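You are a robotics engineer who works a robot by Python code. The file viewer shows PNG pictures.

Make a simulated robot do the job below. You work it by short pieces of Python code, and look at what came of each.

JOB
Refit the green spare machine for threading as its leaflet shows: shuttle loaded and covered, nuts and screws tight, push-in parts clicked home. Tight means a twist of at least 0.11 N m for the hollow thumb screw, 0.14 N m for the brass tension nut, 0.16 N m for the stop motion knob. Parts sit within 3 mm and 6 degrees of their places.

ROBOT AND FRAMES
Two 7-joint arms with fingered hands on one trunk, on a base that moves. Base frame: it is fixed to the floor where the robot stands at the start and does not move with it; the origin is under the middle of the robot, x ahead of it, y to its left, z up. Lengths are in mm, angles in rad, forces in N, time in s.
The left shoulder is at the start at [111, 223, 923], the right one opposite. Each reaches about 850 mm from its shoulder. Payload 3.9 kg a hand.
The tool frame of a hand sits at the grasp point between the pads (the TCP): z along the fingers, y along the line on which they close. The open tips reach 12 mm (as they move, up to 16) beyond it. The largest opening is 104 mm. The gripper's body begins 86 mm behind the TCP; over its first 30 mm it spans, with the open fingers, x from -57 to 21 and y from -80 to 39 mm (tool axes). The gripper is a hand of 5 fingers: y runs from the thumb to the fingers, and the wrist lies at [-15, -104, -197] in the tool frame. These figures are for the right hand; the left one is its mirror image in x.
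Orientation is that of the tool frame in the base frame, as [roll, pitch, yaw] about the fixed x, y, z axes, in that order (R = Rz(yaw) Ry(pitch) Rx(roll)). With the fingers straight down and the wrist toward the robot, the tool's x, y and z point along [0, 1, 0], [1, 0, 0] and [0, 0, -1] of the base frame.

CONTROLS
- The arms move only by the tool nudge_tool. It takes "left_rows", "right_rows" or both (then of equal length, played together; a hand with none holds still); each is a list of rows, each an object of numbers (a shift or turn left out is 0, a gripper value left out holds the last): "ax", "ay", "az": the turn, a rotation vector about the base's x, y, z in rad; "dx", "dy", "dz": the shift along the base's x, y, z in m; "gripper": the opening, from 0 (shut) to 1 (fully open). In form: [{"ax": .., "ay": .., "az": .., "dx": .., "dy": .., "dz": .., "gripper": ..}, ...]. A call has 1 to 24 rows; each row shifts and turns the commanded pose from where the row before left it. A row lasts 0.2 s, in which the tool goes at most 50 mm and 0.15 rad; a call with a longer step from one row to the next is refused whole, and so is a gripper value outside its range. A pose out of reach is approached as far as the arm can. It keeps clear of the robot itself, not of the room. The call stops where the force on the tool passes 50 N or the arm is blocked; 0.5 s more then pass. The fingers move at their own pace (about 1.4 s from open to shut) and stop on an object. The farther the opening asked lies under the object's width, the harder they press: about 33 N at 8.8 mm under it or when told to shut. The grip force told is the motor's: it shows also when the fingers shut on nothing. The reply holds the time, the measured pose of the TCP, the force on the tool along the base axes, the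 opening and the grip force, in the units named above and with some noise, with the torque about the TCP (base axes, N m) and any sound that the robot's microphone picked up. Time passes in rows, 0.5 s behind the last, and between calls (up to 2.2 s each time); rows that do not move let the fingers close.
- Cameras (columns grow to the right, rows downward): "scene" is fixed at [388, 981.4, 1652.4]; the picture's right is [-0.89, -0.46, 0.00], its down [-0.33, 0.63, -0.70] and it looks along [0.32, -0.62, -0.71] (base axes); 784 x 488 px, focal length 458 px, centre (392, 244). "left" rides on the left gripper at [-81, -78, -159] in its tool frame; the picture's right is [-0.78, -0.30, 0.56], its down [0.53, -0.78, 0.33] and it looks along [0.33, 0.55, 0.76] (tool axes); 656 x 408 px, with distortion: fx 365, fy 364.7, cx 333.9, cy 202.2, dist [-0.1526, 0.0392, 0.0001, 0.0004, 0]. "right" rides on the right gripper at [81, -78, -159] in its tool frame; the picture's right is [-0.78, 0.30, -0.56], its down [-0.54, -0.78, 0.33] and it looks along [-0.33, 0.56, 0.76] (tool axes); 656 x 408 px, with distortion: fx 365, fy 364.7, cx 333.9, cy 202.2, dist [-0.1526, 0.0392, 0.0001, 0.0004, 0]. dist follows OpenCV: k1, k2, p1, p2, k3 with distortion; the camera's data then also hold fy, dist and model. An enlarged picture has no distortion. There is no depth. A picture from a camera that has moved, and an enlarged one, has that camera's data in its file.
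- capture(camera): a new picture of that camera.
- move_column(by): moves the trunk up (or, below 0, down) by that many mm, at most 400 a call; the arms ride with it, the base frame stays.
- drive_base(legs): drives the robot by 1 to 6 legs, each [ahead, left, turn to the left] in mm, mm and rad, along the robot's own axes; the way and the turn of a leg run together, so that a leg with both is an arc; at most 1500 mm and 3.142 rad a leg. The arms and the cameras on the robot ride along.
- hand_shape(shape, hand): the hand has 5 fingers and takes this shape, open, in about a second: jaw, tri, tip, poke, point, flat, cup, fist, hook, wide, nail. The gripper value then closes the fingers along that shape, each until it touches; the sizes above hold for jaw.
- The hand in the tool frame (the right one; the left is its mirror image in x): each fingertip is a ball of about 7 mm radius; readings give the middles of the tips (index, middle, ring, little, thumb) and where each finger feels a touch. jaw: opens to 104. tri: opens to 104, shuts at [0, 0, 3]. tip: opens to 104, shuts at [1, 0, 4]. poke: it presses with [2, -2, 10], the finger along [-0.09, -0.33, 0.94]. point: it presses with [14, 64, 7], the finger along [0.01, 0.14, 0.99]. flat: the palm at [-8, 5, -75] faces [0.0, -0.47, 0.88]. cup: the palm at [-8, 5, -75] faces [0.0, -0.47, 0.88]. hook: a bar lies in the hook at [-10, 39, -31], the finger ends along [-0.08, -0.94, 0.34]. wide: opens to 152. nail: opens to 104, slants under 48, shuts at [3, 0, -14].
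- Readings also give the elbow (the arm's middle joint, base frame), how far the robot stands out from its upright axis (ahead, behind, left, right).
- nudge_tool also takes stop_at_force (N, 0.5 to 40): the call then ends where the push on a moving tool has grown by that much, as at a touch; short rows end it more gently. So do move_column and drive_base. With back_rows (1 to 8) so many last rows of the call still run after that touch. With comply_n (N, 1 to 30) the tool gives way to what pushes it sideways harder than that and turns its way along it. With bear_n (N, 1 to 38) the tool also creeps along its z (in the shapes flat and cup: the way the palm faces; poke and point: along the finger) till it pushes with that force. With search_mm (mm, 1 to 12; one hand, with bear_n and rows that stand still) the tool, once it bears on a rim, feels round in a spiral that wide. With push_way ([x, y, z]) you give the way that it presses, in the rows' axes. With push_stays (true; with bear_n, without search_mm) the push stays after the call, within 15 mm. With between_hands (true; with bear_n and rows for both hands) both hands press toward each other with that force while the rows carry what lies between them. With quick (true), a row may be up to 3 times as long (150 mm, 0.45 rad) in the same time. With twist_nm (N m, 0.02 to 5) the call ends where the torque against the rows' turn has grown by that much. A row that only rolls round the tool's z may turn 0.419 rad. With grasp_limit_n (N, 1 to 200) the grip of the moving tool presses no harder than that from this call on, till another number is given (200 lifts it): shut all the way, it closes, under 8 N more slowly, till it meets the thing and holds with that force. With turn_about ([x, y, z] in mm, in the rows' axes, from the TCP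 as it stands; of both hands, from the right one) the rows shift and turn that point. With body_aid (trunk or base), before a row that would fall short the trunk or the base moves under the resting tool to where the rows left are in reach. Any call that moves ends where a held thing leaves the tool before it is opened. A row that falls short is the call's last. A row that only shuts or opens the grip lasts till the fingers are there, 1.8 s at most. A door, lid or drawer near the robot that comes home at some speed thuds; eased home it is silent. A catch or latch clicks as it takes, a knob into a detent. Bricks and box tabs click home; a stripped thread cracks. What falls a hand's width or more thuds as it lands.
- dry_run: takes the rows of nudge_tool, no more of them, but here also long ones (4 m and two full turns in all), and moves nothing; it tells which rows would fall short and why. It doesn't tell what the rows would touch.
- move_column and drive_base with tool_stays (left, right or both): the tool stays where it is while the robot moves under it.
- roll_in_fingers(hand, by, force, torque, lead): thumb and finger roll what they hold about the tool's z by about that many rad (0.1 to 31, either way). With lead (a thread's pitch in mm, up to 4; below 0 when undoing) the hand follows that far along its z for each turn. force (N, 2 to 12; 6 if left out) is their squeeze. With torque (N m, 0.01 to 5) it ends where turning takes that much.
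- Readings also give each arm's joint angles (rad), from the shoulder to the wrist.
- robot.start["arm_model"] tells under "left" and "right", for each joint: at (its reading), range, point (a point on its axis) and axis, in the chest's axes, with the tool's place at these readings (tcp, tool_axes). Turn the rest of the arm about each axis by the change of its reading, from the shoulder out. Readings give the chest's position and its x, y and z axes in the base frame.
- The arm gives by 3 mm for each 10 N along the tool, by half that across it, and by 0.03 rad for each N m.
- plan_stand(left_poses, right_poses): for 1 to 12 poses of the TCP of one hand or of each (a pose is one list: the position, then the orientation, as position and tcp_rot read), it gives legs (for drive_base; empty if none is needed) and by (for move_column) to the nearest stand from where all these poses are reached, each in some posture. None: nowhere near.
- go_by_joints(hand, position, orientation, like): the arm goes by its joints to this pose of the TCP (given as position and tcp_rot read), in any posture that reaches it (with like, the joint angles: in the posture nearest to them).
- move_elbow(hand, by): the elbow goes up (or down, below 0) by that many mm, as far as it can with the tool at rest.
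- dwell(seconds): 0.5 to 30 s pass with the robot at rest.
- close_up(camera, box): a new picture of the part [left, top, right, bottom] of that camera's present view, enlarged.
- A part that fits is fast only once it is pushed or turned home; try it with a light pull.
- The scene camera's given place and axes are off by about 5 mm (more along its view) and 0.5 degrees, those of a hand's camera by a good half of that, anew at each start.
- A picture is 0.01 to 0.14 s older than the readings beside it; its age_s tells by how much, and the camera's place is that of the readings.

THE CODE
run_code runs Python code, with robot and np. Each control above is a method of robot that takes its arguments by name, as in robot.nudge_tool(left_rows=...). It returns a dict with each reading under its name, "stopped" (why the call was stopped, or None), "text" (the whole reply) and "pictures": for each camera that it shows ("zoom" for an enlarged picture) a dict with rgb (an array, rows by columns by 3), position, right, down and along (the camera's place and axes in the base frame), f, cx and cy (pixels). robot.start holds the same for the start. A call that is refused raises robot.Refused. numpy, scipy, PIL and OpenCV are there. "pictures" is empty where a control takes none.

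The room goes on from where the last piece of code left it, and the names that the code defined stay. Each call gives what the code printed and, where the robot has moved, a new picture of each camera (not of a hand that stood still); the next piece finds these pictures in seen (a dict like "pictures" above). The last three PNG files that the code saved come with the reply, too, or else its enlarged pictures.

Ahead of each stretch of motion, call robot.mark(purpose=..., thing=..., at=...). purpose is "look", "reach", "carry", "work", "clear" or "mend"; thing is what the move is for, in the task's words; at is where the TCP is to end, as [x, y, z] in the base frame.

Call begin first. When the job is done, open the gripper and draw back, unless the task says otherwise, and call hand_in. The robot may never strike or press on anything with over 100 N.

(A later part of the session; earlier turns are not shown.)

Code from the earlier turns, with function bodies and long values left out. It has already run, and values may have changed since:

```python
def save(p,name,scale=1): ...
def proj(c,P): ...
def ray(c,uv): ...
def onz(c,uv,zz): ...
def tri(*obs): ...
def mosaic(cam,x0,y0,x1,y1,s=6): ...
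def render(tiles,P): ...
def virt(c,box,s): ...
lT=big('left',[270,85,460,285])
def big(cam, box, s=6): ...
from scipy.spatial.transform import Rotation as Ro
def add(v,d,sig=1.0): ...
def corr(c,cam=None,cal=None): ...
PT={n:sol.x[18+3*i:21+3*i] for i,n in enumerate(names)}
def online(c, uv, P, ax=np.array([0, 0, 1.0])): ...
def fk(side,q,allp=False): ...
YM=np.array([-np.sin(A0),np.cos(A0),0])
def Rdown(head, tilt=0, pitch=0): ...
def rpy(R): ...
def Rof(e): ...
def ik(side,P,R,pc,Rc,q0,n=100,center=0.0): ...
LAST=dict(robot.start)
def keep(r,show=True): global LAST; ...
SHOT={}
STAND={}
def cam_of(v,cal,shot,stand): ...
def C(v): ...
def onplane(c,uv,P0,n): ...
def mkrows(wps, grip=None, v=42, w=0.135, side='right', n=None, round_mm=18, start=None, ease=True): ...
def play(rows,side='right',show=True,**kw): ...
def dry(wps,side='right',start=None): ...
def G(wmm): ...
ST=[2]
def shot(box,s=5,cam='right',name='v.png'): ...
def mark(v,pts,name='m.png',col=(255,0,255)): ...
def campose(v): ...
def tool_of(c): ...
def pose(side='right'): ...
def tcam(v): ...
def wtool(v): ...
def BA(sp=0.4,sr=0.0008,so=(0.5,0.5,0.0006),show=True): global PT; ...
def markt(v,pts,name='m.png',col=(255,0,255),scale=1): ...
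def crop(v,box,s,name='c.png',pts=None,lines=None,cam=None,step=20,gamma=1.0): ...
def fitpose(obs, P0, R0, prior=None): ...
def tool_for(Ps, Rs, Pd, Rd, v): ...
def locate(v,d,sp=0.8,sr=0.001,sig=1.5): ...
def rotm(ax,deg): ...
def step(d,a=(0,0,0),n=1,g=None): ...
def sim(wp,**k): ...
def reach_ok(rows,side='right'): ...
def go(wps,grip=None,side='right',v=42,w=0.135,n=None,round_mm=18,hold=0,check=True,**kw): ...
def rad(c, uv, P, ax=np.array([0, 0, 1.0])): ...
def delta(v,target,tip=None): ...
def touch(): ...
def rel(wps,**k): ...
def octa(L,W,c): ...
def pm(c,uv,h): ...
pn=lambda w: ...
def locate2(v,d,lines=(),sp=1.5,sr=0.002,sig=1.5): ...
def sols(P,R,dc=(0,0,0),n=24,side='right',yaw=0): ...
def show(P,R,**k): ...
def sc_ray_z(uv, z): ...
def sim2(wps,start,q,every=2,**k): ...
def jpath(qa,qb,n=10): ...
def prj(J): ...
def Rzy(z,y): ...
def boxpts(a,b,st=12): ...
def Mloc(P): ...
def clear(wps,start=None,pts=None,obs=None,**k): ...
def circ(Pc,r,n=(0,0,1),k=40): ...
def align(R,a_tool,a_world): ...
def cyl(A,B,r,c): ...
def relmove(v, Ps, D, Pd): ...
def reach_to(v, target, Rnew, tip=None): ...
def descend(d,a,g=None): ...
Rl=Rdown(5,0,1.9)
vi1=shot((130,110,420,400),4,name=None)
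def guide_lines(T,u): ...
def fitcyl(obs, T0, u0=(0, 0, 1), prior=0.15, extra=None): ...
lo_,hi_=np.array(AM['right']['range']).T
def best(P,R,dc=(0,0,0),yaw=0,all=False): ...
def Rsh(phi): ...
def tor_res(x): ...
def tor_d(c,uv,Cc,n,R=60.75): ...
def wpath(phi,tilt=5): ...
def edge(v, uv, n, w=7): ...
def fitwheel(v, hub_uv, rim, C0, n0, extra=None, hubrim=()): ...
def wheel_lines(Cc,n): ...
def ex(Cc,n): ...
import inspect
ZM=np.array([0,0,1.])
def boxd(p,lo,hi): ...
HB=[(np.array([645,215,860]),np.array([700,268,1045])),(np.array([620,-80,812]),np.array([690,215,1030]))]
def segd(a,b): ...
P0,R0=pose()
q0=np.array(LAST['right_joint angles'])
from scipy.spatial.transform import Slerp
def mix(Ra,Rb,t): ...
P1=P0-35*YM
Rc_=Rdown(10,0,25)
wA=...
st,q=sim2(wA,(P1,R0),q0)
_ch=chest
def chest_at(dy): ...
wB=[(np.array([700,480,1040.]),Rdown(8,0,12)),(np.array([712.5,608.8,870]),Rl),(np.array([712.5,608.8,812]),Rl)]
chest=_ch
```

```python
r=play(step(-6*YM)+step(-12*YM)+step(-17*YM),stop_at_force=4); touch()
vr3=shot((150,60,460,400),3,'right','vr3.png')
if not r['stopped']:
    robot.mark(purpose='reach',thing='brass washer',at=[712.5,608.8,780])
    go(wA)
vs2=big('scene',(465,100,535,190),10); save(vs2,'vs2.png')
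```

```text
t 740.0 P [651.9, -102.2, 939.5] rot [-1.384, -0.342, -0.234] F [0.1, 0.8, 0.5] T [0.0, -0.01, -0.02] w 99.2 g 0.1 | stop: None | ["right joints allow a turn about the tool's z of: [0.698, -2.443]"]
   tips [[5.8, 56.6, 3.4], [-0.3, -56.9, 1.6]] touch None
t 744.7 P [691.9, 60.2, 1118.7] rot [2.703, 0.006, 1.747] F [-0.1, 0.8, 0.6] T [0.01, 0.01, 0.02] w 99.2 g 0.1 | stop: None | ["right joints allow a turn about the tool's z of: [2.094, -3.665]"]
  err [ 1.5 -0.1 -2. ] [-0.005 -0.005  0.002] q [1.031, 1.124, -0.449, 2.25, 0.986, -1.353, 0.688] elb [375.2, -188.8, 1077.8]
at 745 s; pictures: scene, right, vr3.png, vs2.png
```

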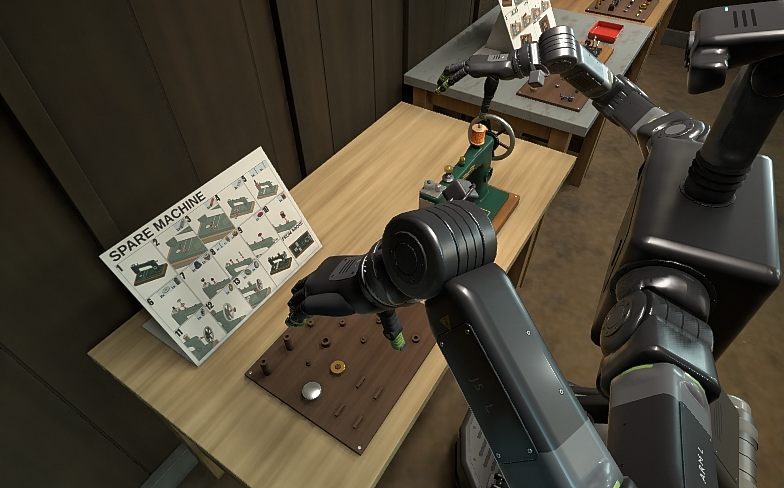

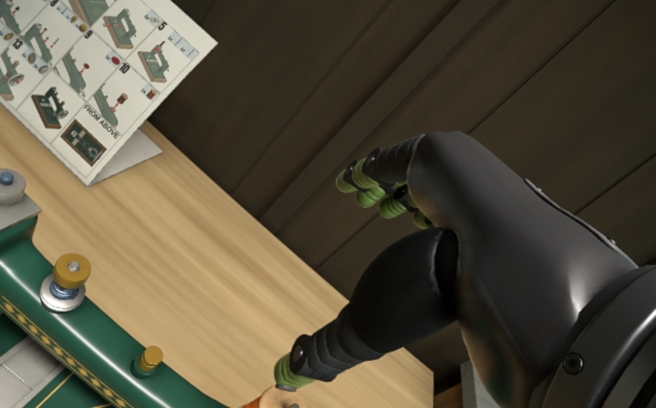

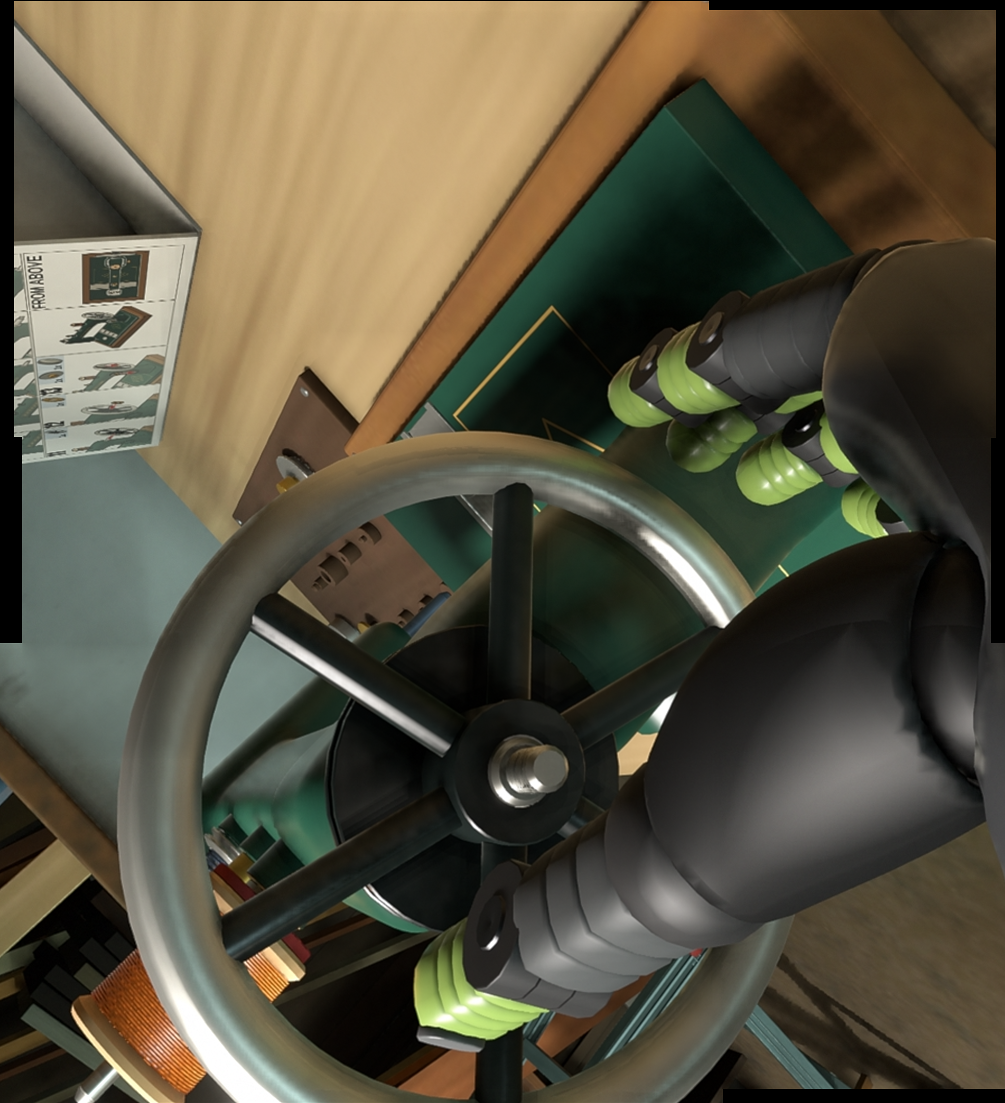

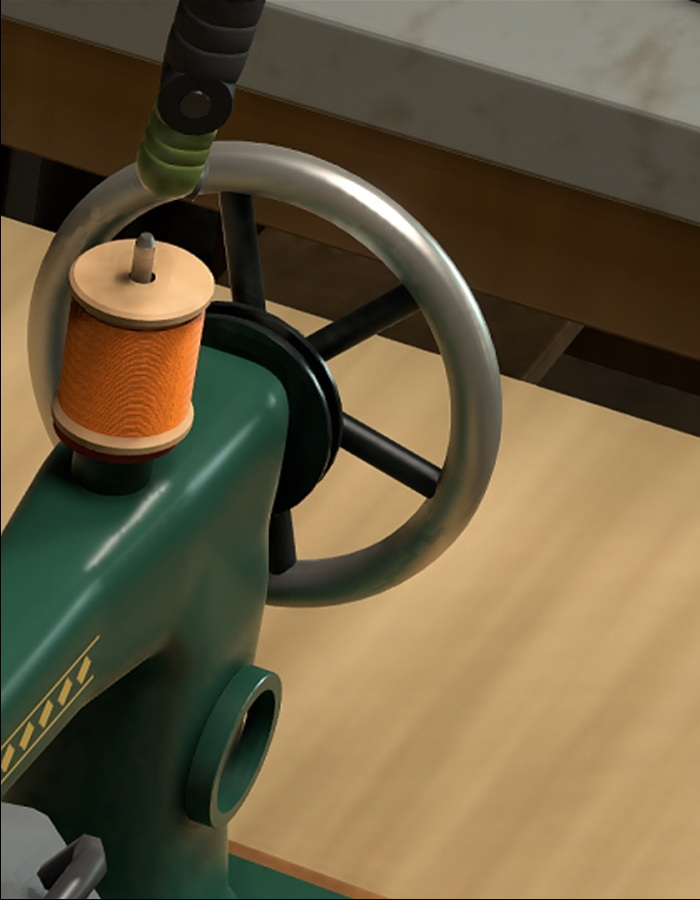

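```python
r=keep(robot.hand_shape(shape='tip',hand='right')); print(LAST['right_fingertips'])
r=keep(robot.drive_base(legs=[[0,220,0]])); ST[0]+=1
print([l for l in r['text'].split('\n') if l.startswith(('robot x','stands','chest'))])
if not r['stopped']:
    wB=[(np.array([700,480,1040.]),Rdown(8,0,12)),(np.array([712.5,608.8,870]),Rl),(np.array([712.5,608.8,810]),Rl)]
    go(wB,grip=[(0.2,G(48))])
    vA=shot((60,20,460,400),3,'right','vA.png')
    print(LAST['right_fingertips'])
```

```text
t 745.6 P [692.2, 60.3, 1118.3] rot [2.705, 0.002, 1.746] F [-0.1, -0.1, 0.3] T [0.02, 0.0, 0.03] w 97.9 g 0.0 | stop: None | []
[[0.4, 58.9, 3.4], [-8.9, -3.1, -41.9], [-25.4, -6.8, -52.5], [-37.2, -9.4, -57.1], [-0.2, -59.1, 1.2]]
t 747.8 P [692.6, 281.0, 1118.4] rot [2.706, 0.003, 1.749] F [-0.3, 0.1, -0.6] T [-0.01, 0.0, 0.02] w 104.0 g 0.1 | stop: None | []
['robot x, y, heading: [218.9, 548.6, -0.006]', 'stands out: [541.0, 386.0, 614.0, 592.0]', 'chest position: [203.6, 547.8, 1150.8]', 'chest axes: [[0.9983, -0.0047, -0.058], [0.0047, 1.0, -0.0013], [0.058, 0.0011, 0.9983]]']
t 751.6 P [714.8, 605.5, 809.5] rot [3.104, -0.001, 1.656] F [0.7, -0.2, -0.2] T [0.02, 0.01, 0.03] w 49.0 g 0.1 | stop: None | ["right joints allow a turn about the tool's z of: [1.745, -2.443]"]
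  err [ 2.3 -2.3 -0.1] [ 0.001 -0.002 -0.001] q [0.981, 0.136, -1.248, 1.606, 0.291, -1.501, 1.166] elb [507.6, 295.5, 956.7]
[[0.1, 30.7, 4.0], [-9.1, -4.3, -47.3], [-25.0, -7.4, -55.4], [-35.5, -8.2, -61.8], [0.1, -32.3, 2.2]]
at 752 s; pictures: scene, right, left, vA.png
```

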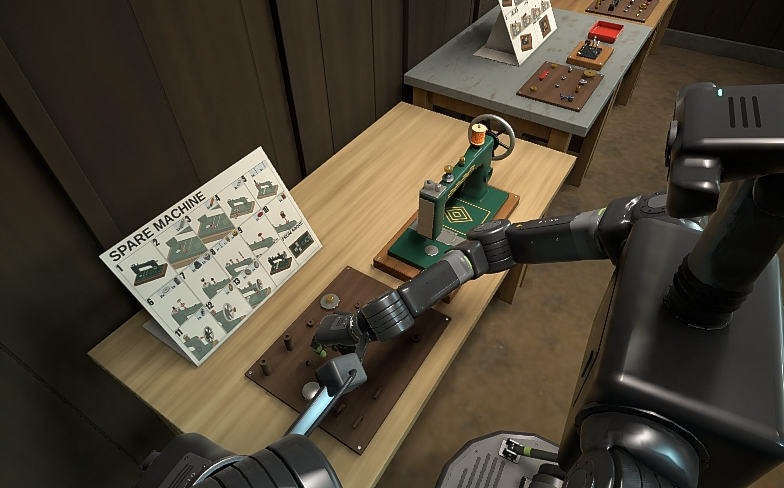

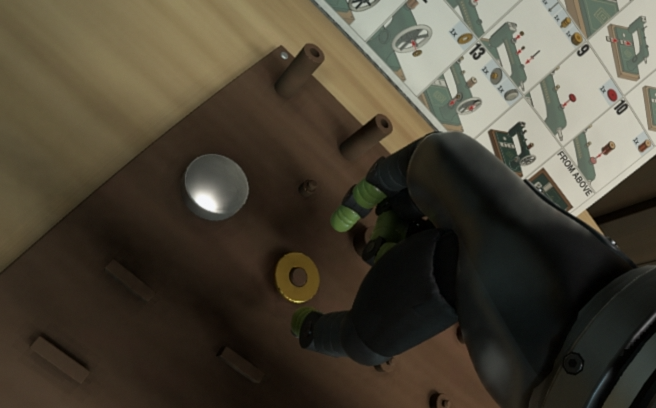

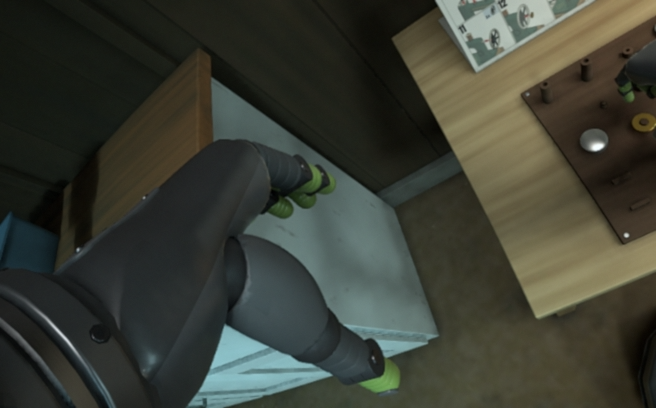

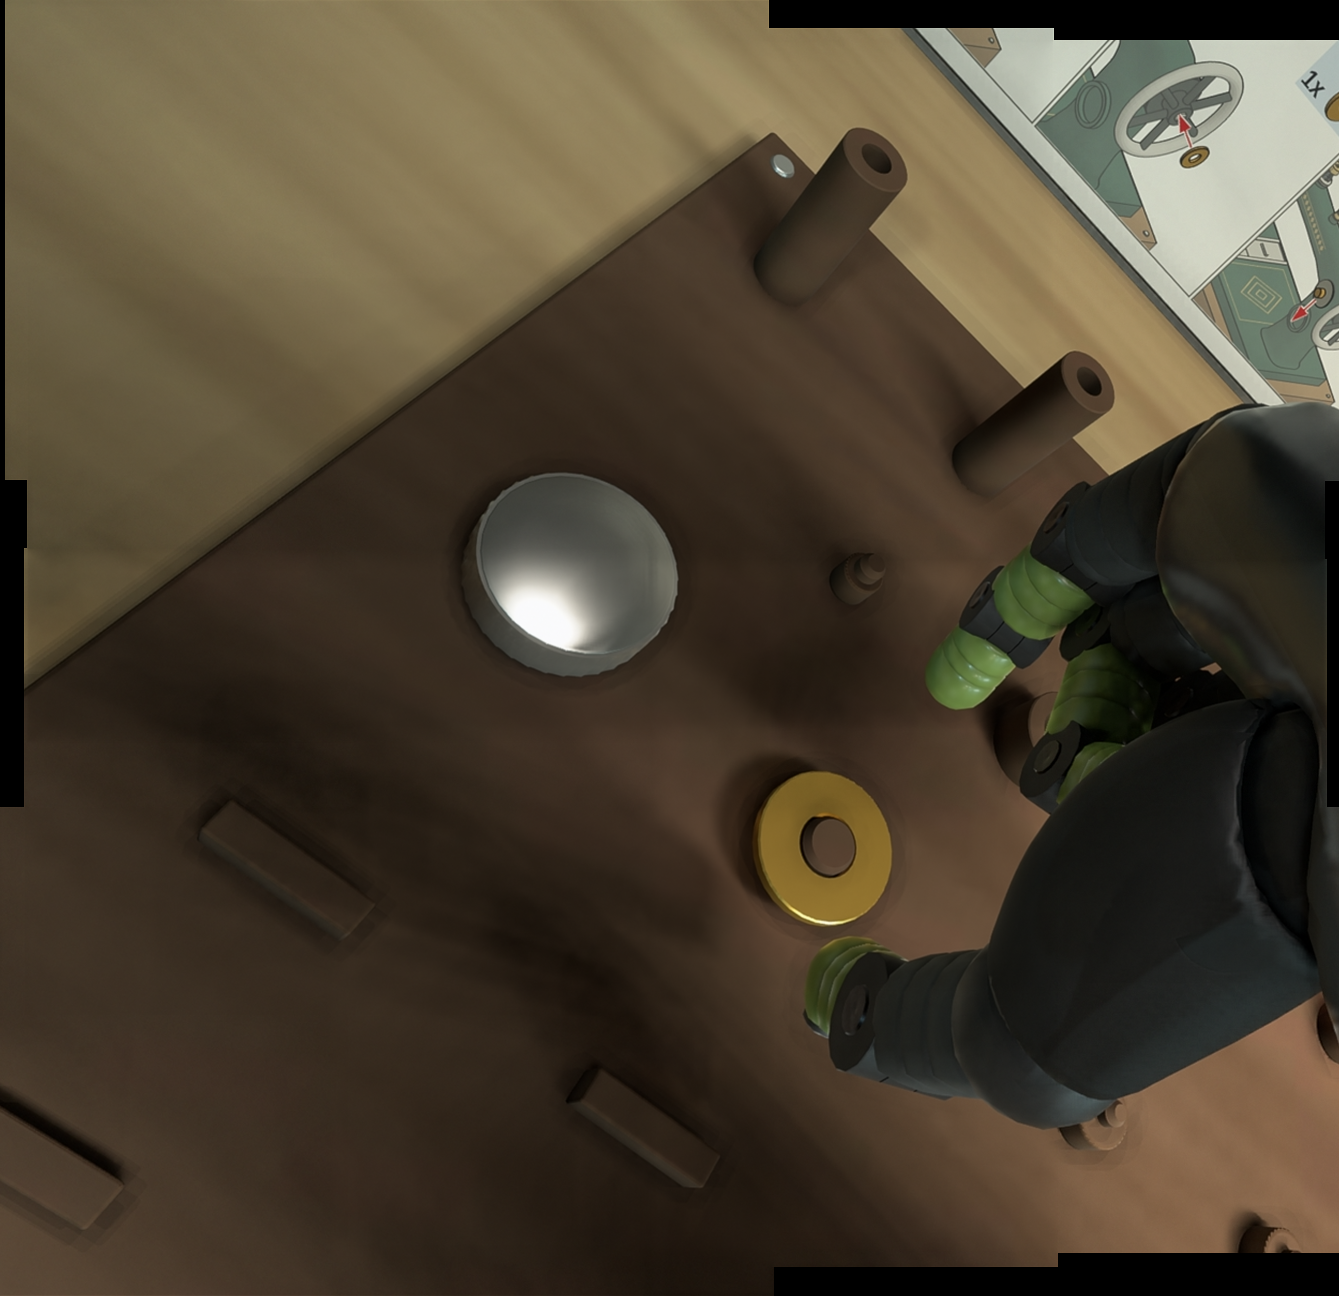

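```python
pts={k:PT[k] for k in ['wash','h1','h2','peg','d1','d2','tbl','gh','ph']}
print({k:(np.round(P,1).tolist(),proj(C(vA),P).round(1).tolist()) for k,P in pts.items()})
crop(vA,(730,100,1150,640),2,'c.png',pts=pts,gamma=0.6)
crop(vA,(730,750,920,950),5,'c2.png',pts=pts,gamma=0.7)
crop(vA,(440,450,700,700),4,'c3.png',gamma=0.6)
```

```text
{'wash': ([712.5, 608.8, 782.3], [832.5, 849.5]), 'h1': ([833.6, 612.5, 815.2], [1091.8, 384.3]), 'h2': ([840.3, 682.1, 815.2], [879.6, 161.2]), 'peg': ([775.1, 627.7, 781.4], [876.1, 569.7]), 'd1': ([694.0, 464.9, 781.9], [1300.8, 1270.5]), 'd2': ([699.7, 524.6, 781.9], [1118.5, 1118.4]), 'tbl': ([873.2, 700.1, 770.4], [784.9, 167.7]), 'gh': ([763.8, 508.4, 781.2], [1223.4, 894.0]), 'ph': ([827.9, 542.3, 780.7], [1181.6, 628.5])}
at 752 s; pictures: c.png, c2.png, c3.png
```

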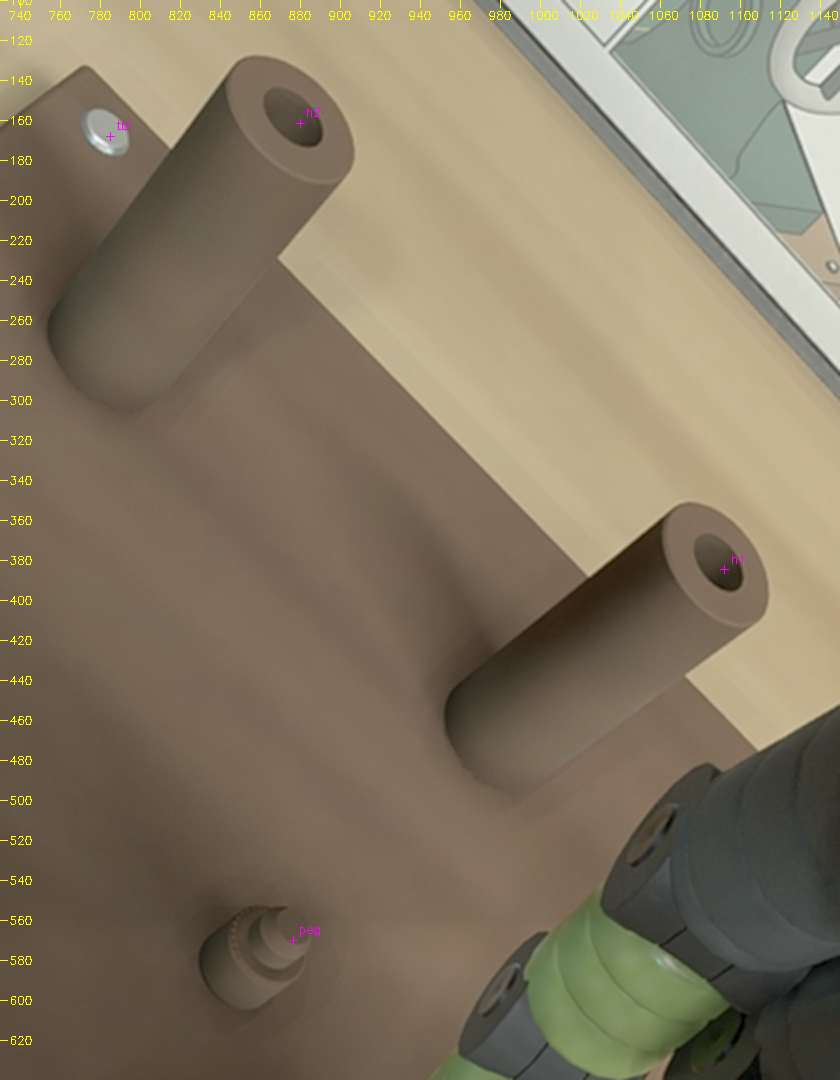

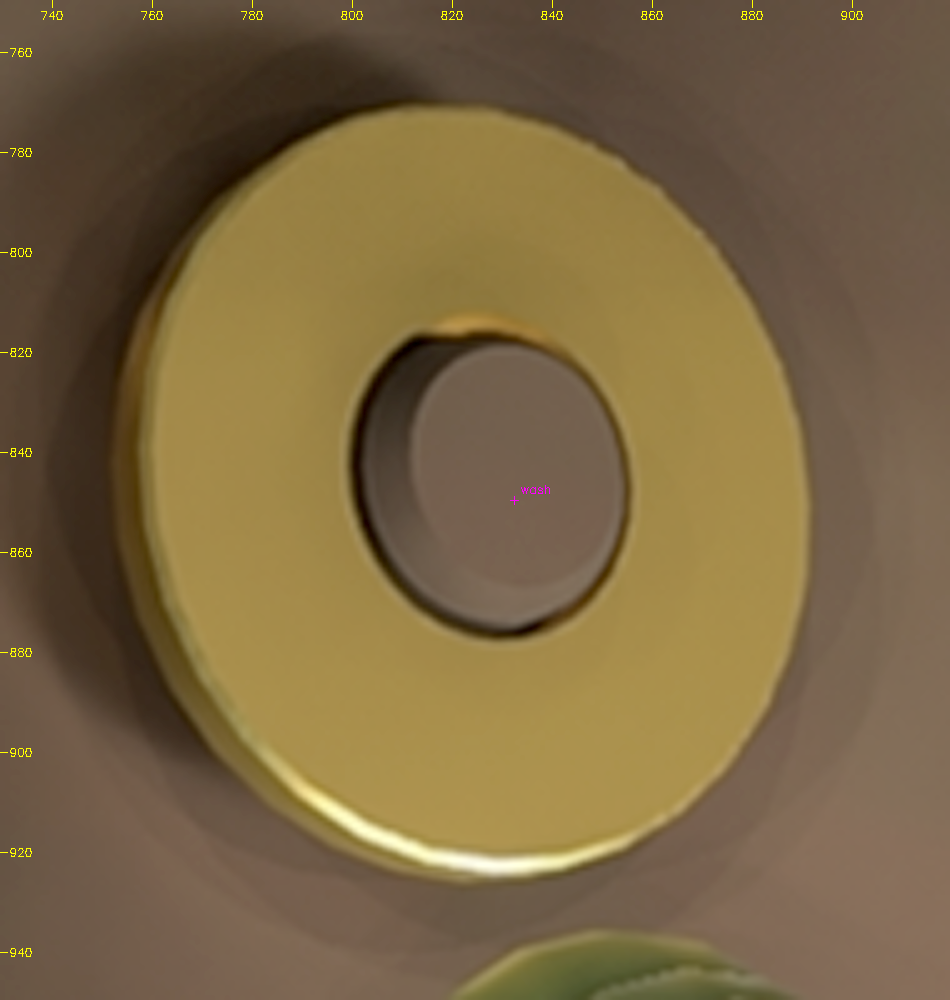

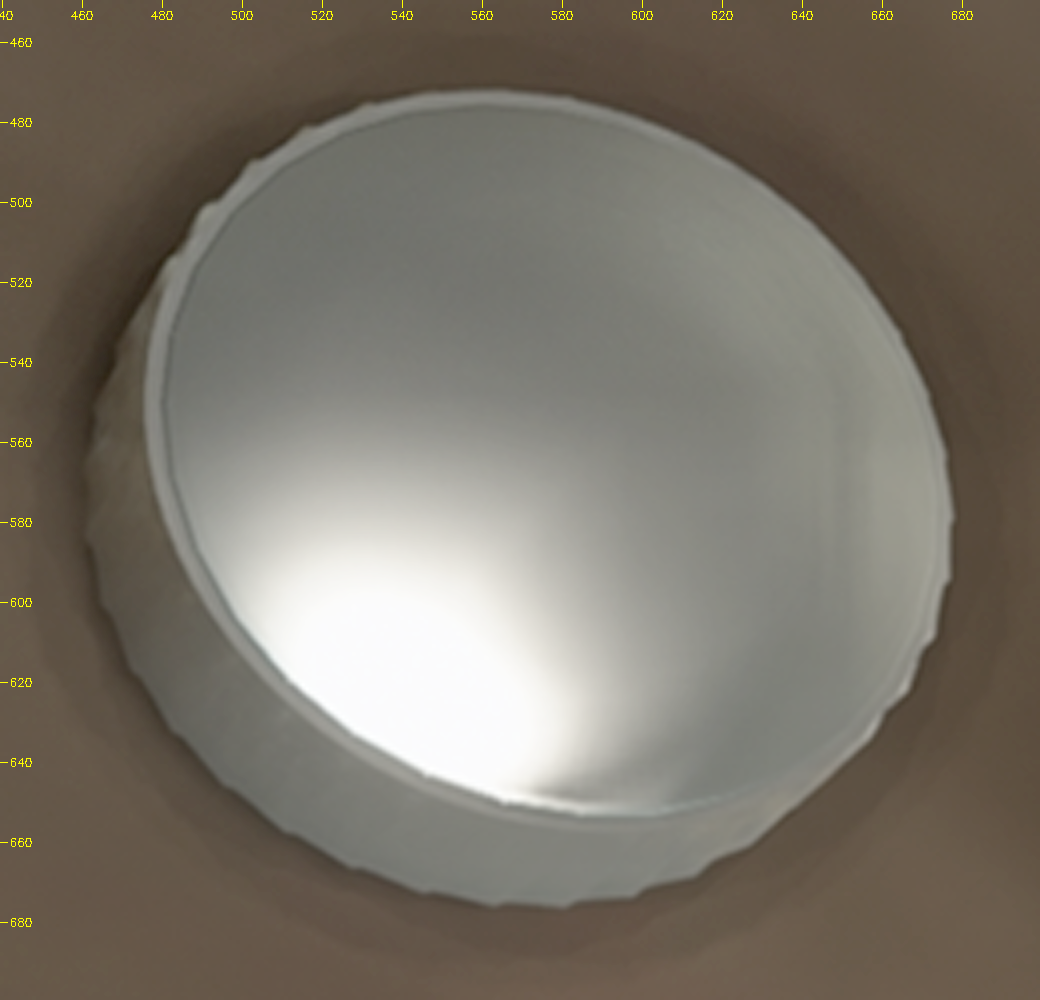

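```python
locate2(vA,{'h1':(1089,381),'h2':(876.5,158),'tbl':(783,165.5),'peg':(875.5,564),'wash':(833,843),'d2':(1116,1113)},sp=2,sr=0.003)
vAl=shot((500,60,656,260),5,'left','vAl.png')
vAs=big('scene',(290,335,380,415),10); save(vAs,'vAs.png')
crop(vA,(1040,1080,1160,1170),6,'c.png',pts=pts,gamma=0.6)
```

```text
shot [ 0.1348  1.1392 -0.6726  0.0005  0.0009  0.0011] res px [ 0.5 -0.5  1.2 -0.   0.3 -0.3 -0.9  1.4 -1.7  0.6  0.9 -1.2]
at 752 s; pictures: vAl.png, vAs.png, c.png
```

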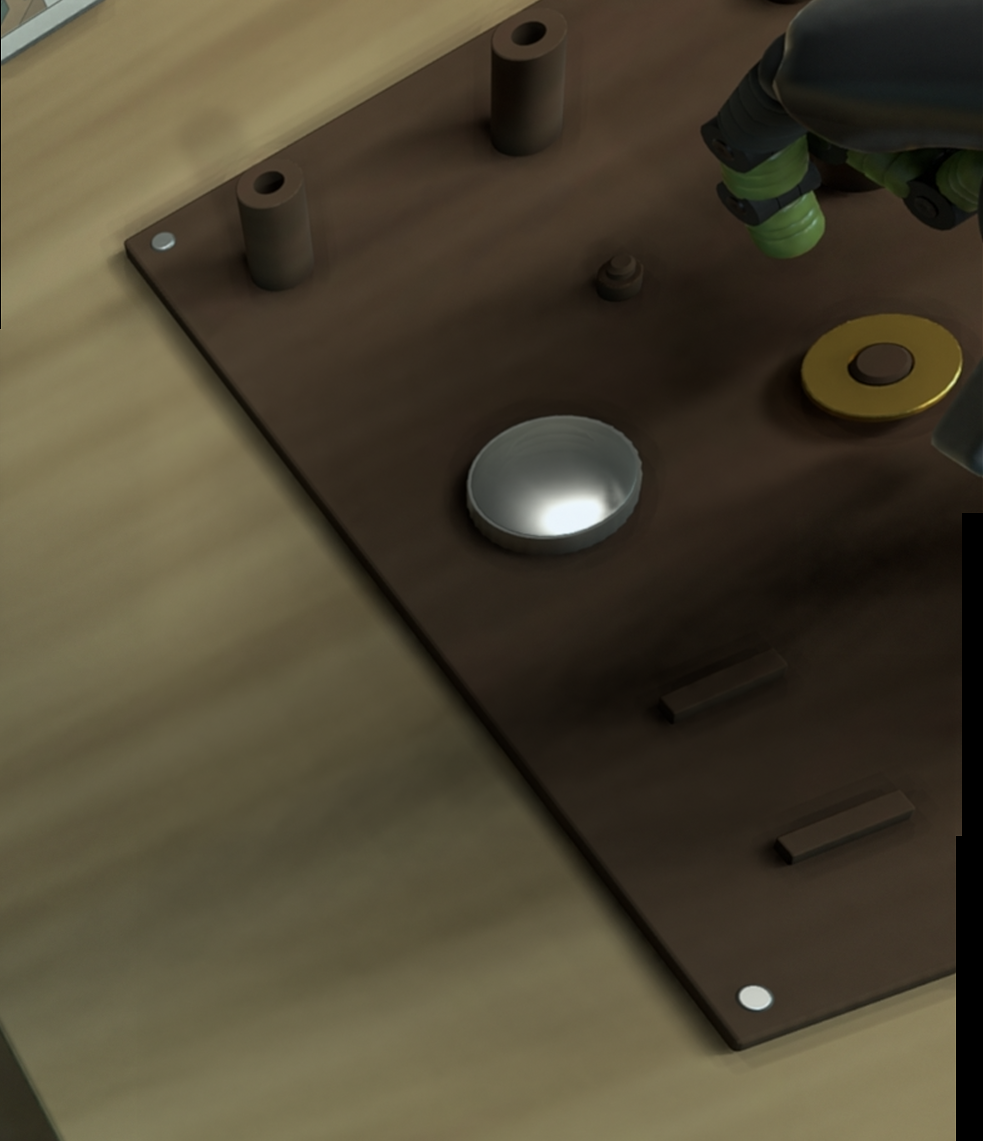

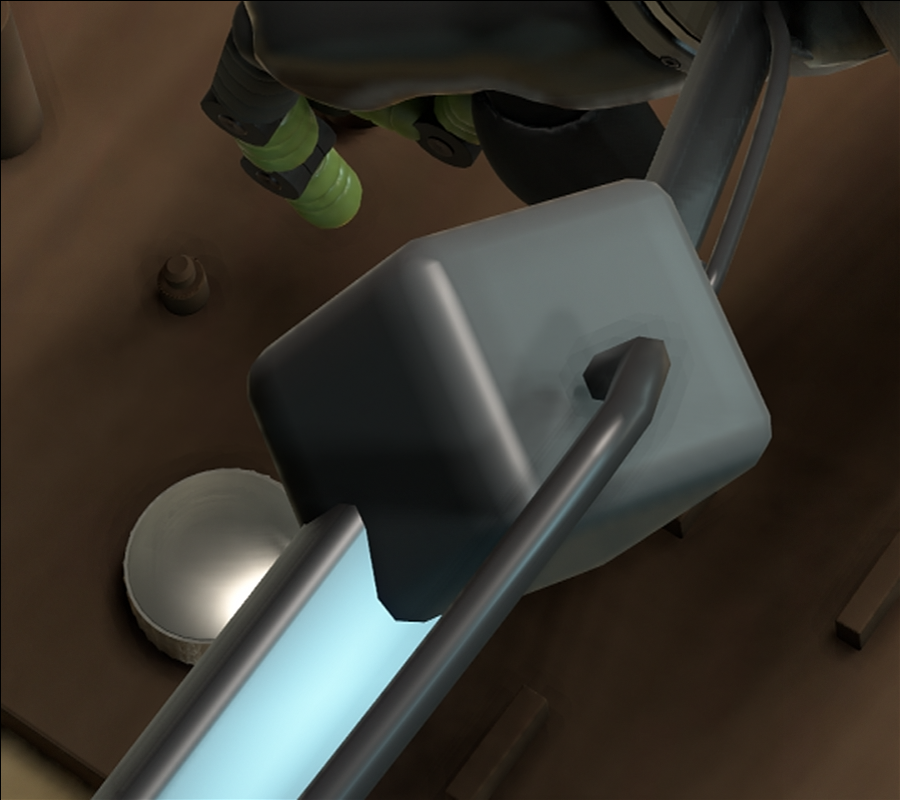

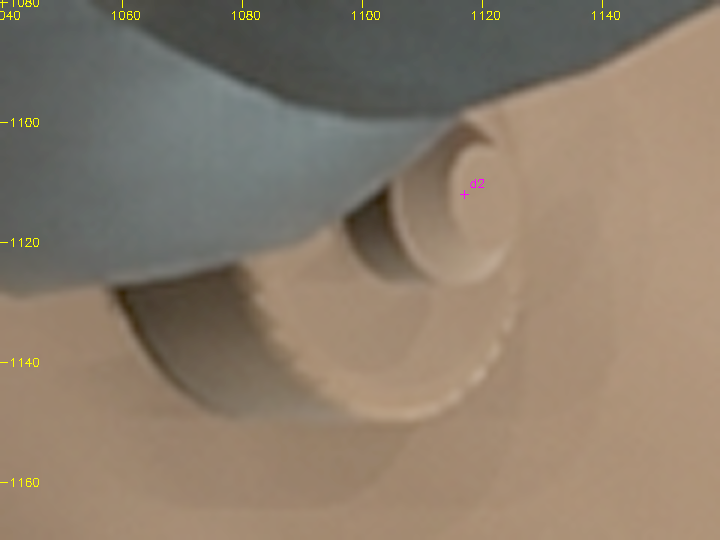

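```python
locate2(vA,{'h1':(1089,381),'h2':(876.5,158),'tbl':(783,165.5),'peg':(875.5,564),'wash':(833,843),'d2':(1120,1111)},sp=2,sr=0.003)
locate2(vAl,{'h1':(528,33),'h2':(269,182),'tbl':(163,241),'peg':(622,259),'wash':(885,361),'tfl':(755,997)},sp=3,sr=0.005)
crop(vAl,(780,295,980,440),5,'c.png',pts=pts,gamma=0.7)
crop(vAl,(450,400,660,570),5,'c2.png',pts=pts,gamma=0.6)
```

```text
shot [ 0.0166  1.2557 -0.7568  0.0006  0.0006  0.0035] res px [ 0.7 -1.1  0.9 -0.1 -0.  -0.1 -0.1  1.1 -0.2  0.3 -1.1 -0.2]
shot [ 1.8814 -0.6834  0.2953  0.0016 -0.002   0.0014] res px [ 0.8 -0.9 -0.  -0.6 -0.1 -0.7  0.2  2.6 -1.5 -0.3  0.8 -0.2]
at 752 s; pictures: c.png, c2.png
```

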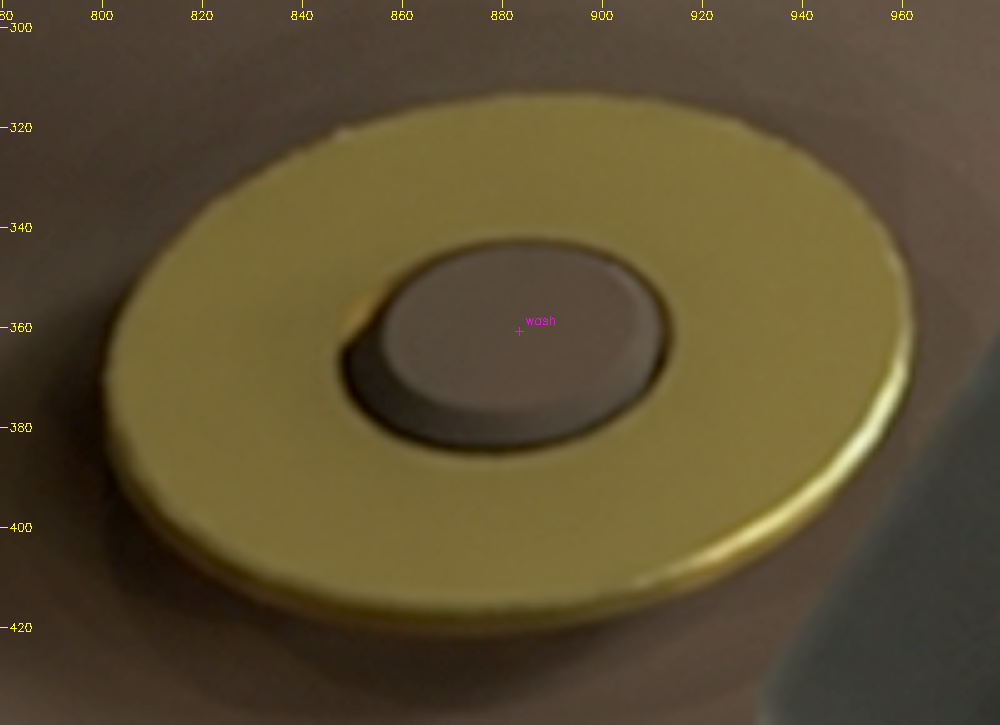

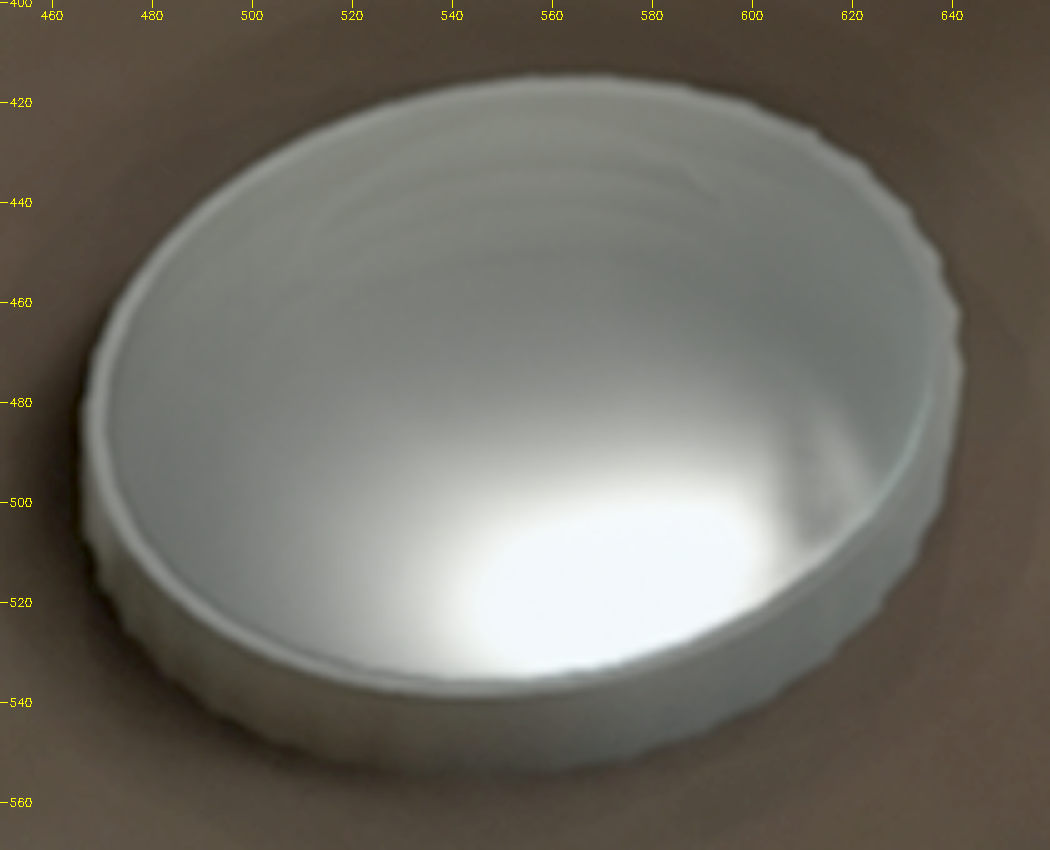

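```python
cr,cl=C(vA),C(vAl)
obs=[(cr,'c',0,'R',[(758,840),(768,802),(790,779),(820,771),(855,782),(880,808),(891,848),(884,888),(860,916),(830,923),(800,915),(772,888)]),
     (cr,'c','t','R',[(752,842),(760,880),(785,912),(815,925)]),
     (cr,'c',0,'r',[(799.5,843),(810,818),(826,812.5),(850,826),(856,848),(848,871),(830,878),(808,867)]),
     (cl,'c',0,'R',[(801,368),(820,337),(850,320),(890,313),(930,320),(958,345),(962,362),(945,391),(910,411),(870,417),(830,408),(808,390)]),
     (cl,'c','t','R',[(820,408),(845,418),(875,422),(910,415)]),
     (cl,'c',0,'r',[(847,366),(860,348),(885,342),(908,350),(914,362),(903,379),(878,386),(855,380)])]
Tw,uw,Ew=fitcyl(obs,PT['wash'],prior=0.01,extra=dict(R=(16,2),r=(6.5,1),t=(3,2)))
obs=[(cr,'c',0,'R',[(476,550),(490,503),(530,476),(562,472),(610,484),(655,522),(677,575),(667,620),(630,651),(590,657),(540,645),(498,610)]),
     (cr,'c','t','R',[(461,572),(472,616),(500,650),(540,672),(580,676),(610,669)]),
     (cl,'c',0,'R',[(467,484),(480,449),(520,421),(565,414),(610,425),(638,455),(638,484),(615,516),(580,534),(545,539),(505,532),(478,513)]),
     (cl,'c','t','R',[(472,522),(495,543),(530,554),(565,553),(600,541),(625,521)])]
Tk,uk,Ek=fitcyl(obs,[730,680,780],prior=0.01,extra=dict(R=(18,2),t=(9,3)))
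print(wtool(vA)[0], vA['tool'][0])
```

```text
T [713.76 607.91 777.99] u [-0.011 -0.012  1.   ] {'R': 15.06, 'r': 6.37, 't': 2.63} res [ 0.21  0.08 -0.   -0.08  0.    0.18 -0.03  0.06  0.23  0.03  0.11  0.15  0.17  0.18  0.21  0.2  -0.05  0.03  0.11  0.32  0.17  0.31  0.12  0.05  0.28 -0.18
 -0.16 -0.16 -0.1  -0.33  0.09 -0.19  0.01  0.1  -0.01 -0.07 -0.11 -0.3   0.1  -0.15 -0.12  0.17  0.13 -0.14 -0.16 -0.04 -0.16 -0.22]
T [730.55 678.02 782.2 ] u [-0.002 -0.003  1.   ] {'R': 18.87, 't': 10.23} res [ 0.05  0.28  0.07 -0.1  -0.28 -0.57 -0.26 -0.04  0.01 -0.15  0.07  0.01  0.15  0.22  0.25  0.32  0.08 -0.01 -0.16  0.21  0.56  0.26  0.06 -0.07 -0.19  0.05
  0.12 -0.02 -0.03 -0.15  0.12 -0.25 -0.26 -0.2  -0.11 -0.07]
[713.51978813 606.06530574 810.03913022] [714.77666588 606.54933701 809.89230358]
at 752 s; pictures: none, as the robot has not moved
```

```python
for n,v in list(globals().items()):
    if isinstance(v,dict) and 'rgb' in v and 'along' in v and not n.startswith('_'):
        try: c=C(v)
        except Exception as e: continue
        out=[]
        for P in (np.array([712.5,608.8,780]),Tk):
            d=P-c['position']
            if d@c['along']<=0: continue
            uv=proj(c,P); H,W=v['rgb'].shape[:2]
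            if 0<uv[0]<W and 0<uv[1]<H: out.append((uv.round().tolist(),(d/np.linalg.norm(d)).round(2).tolist(),round(float(c['f']/np.linalg.norm(d)),1)))
        if out: print(n,v.get('shot'),v.get('shot') in SHOT,out)
```

```text
c r166 False [([195.0, 483.0], [0.04, 0.96, -0.27], 1.6), ([154.0, 489.0], [0.06, 0.97, -0.24], 1.5)]
sT scene0 False [([618.0, 673.0], [0.33, -0.37, -0.87], 2.8), ([460.0, 814.0], [0.35, -0.3, -0.88], 2.8)]
lT left0 True [([290.0, 751.0], [0.56, 0.38, -0.74], 2.8), ([131.0, 810.0], [0.56, 0.45, -0.7], 2.7)]
v r164 False [([944.0, 536.0], [0.05, 0.97, -0.25], 1.2), ([915.0, 539.0], [0.06, 0.97, -0.24], 1.1)]
cT scene0 False [([644.0, 641.0], [0.33, -0.37, -0.87], 2.8), ([488.0, 782.0], [0.36, -0.31, -0.88], 2.8)]
cLT left0 True [([307.0, 754.0], [0.56, 0.38, -0.74], 2.8), ([149.0, 813.0], [0.55, 0.45, -0.7], 2.7)]
cl l170 True [([887.0, 372.0], [0.33, -0.37, -0.87], 2.8), ([558.0, 482.0], [0.37, -0.27, -0.89], 2.8)]
rT r1 True [([931.0, 897.0], [0.27, -0.03, -0.96], 3.1), ([735.0, 719.0], [0.3, 0.08, -0.95], 3.1)]
lT2 l1 True [([820.0, 655.0], [0.35, -0.4, -0.85], 2.7), ([492.0, 769.0], [0.39, -0.3, -0.87], 2.8)]
cr r169 True [([833.0, 830.0], [0.43, -0.33, -0.84], 4.9), ([593.0, 551.0], [0.53, -0.02, -0.85], 5.0)]
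s6 None False [([588.0, 343.0], [0.33, -0.37, -0.87], 2.8), ([430.0, 484.0], [0.35, -0.3, -0.88], 2.8)]
sa None False [([18.0, 103.0], [0.33, -0.37, -0.87], 2.8)]
vs None False [([601.0, 940.0], [0.33, -0.37, -0.87], 6.4)]
vsT None False [([648.0, 583.0], [0.33, -0.37, -0.87], 2.8), ([490.0, 724.0], [0.35, -0.3, -0.88], 2.8)]
vf1 r91 True [([187.0, 187.0], [0.49, 0.05, -0.87], 6.8)]
vg1 r95 True [([1047.0, 50.0], [0.72, 0.33, -0.61], 4.6)]
vi1 r106 True [([292.0, 511.0], [0.28, 0.24, -0.93], 6.8), ([329.0, 58.0], [0.32, 0.5, -0.8], 6.0)]
vr r114 True [([33.0, 45.0], [0.19, 0.73, -0.65], 6.0)]
vN r135 True [([423.0, 1196.0], [0.14, -0.38, -0.92], 6.1), ([79.0, 827.0], [0.24, -0.05, -0.97], 6.5)]
vr2 r166 False [([196.0, 488.0], [0.04, 0.96, -0.26], 1.6), ([155.0, 493.0], [0.06, 0.97, -0.24], 1.5)]
vr3 r168 False [([373.0, 637.0], [0.05, 0.97, -0.26], 1.2), ([344.0, 641.0], [0.06, 0.97, -0.24], 1.1)]
vA r169 True [([827.0, 846.0], [0.42, -0.33, -0.85], 5.0), ([583.0, 562.0], [0.51, -0.01, -0.86], 5.1)]
vAl l170 True [([882.0, 366.0], [0.33, -0.38, -0.86], 2.8), ([552.0, 476.0], [0.37, -0.28, -0.89], 2.9)]
vAs None False [([479.0, 321.0], [0.33, -0.37, -0.87], 4.6), ([217.0, 556.0], [0.35, -0.3, -0.88], 4.7)]
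at 752 s; pictures: none, as the robot has not moved
```

```python
W0=np.array([712.5,608.8,780.])
crop(vi1,(170,390,420,640),4,'c.png',lines=[circ(W0,15,ZM),circ(W0-3*ZM,15,ZM)],pts={'wash':PT['wash']},gamma=0.7)
crop(lT,(60,690,360,880),4,'c2.png',lines=[circ(W0,15,ZM),circ(W0-3*ZM,15,ZM),circ(Tk,18.9,ZM),circ(Tk-10.2*ZM,18.9,ZM)],pts={'wash':PT['wash']},gamma=0.7)
crop(vi1,(190,0,470,210),4,'c3.png',lines=[circ(Tk,18.9,ZM),circ(Tk-10.2*ZM,18.9,ZM)],gamma=0.7)
```

```text
at 752 s; pictures: c.png, c2.png, c3.png
```

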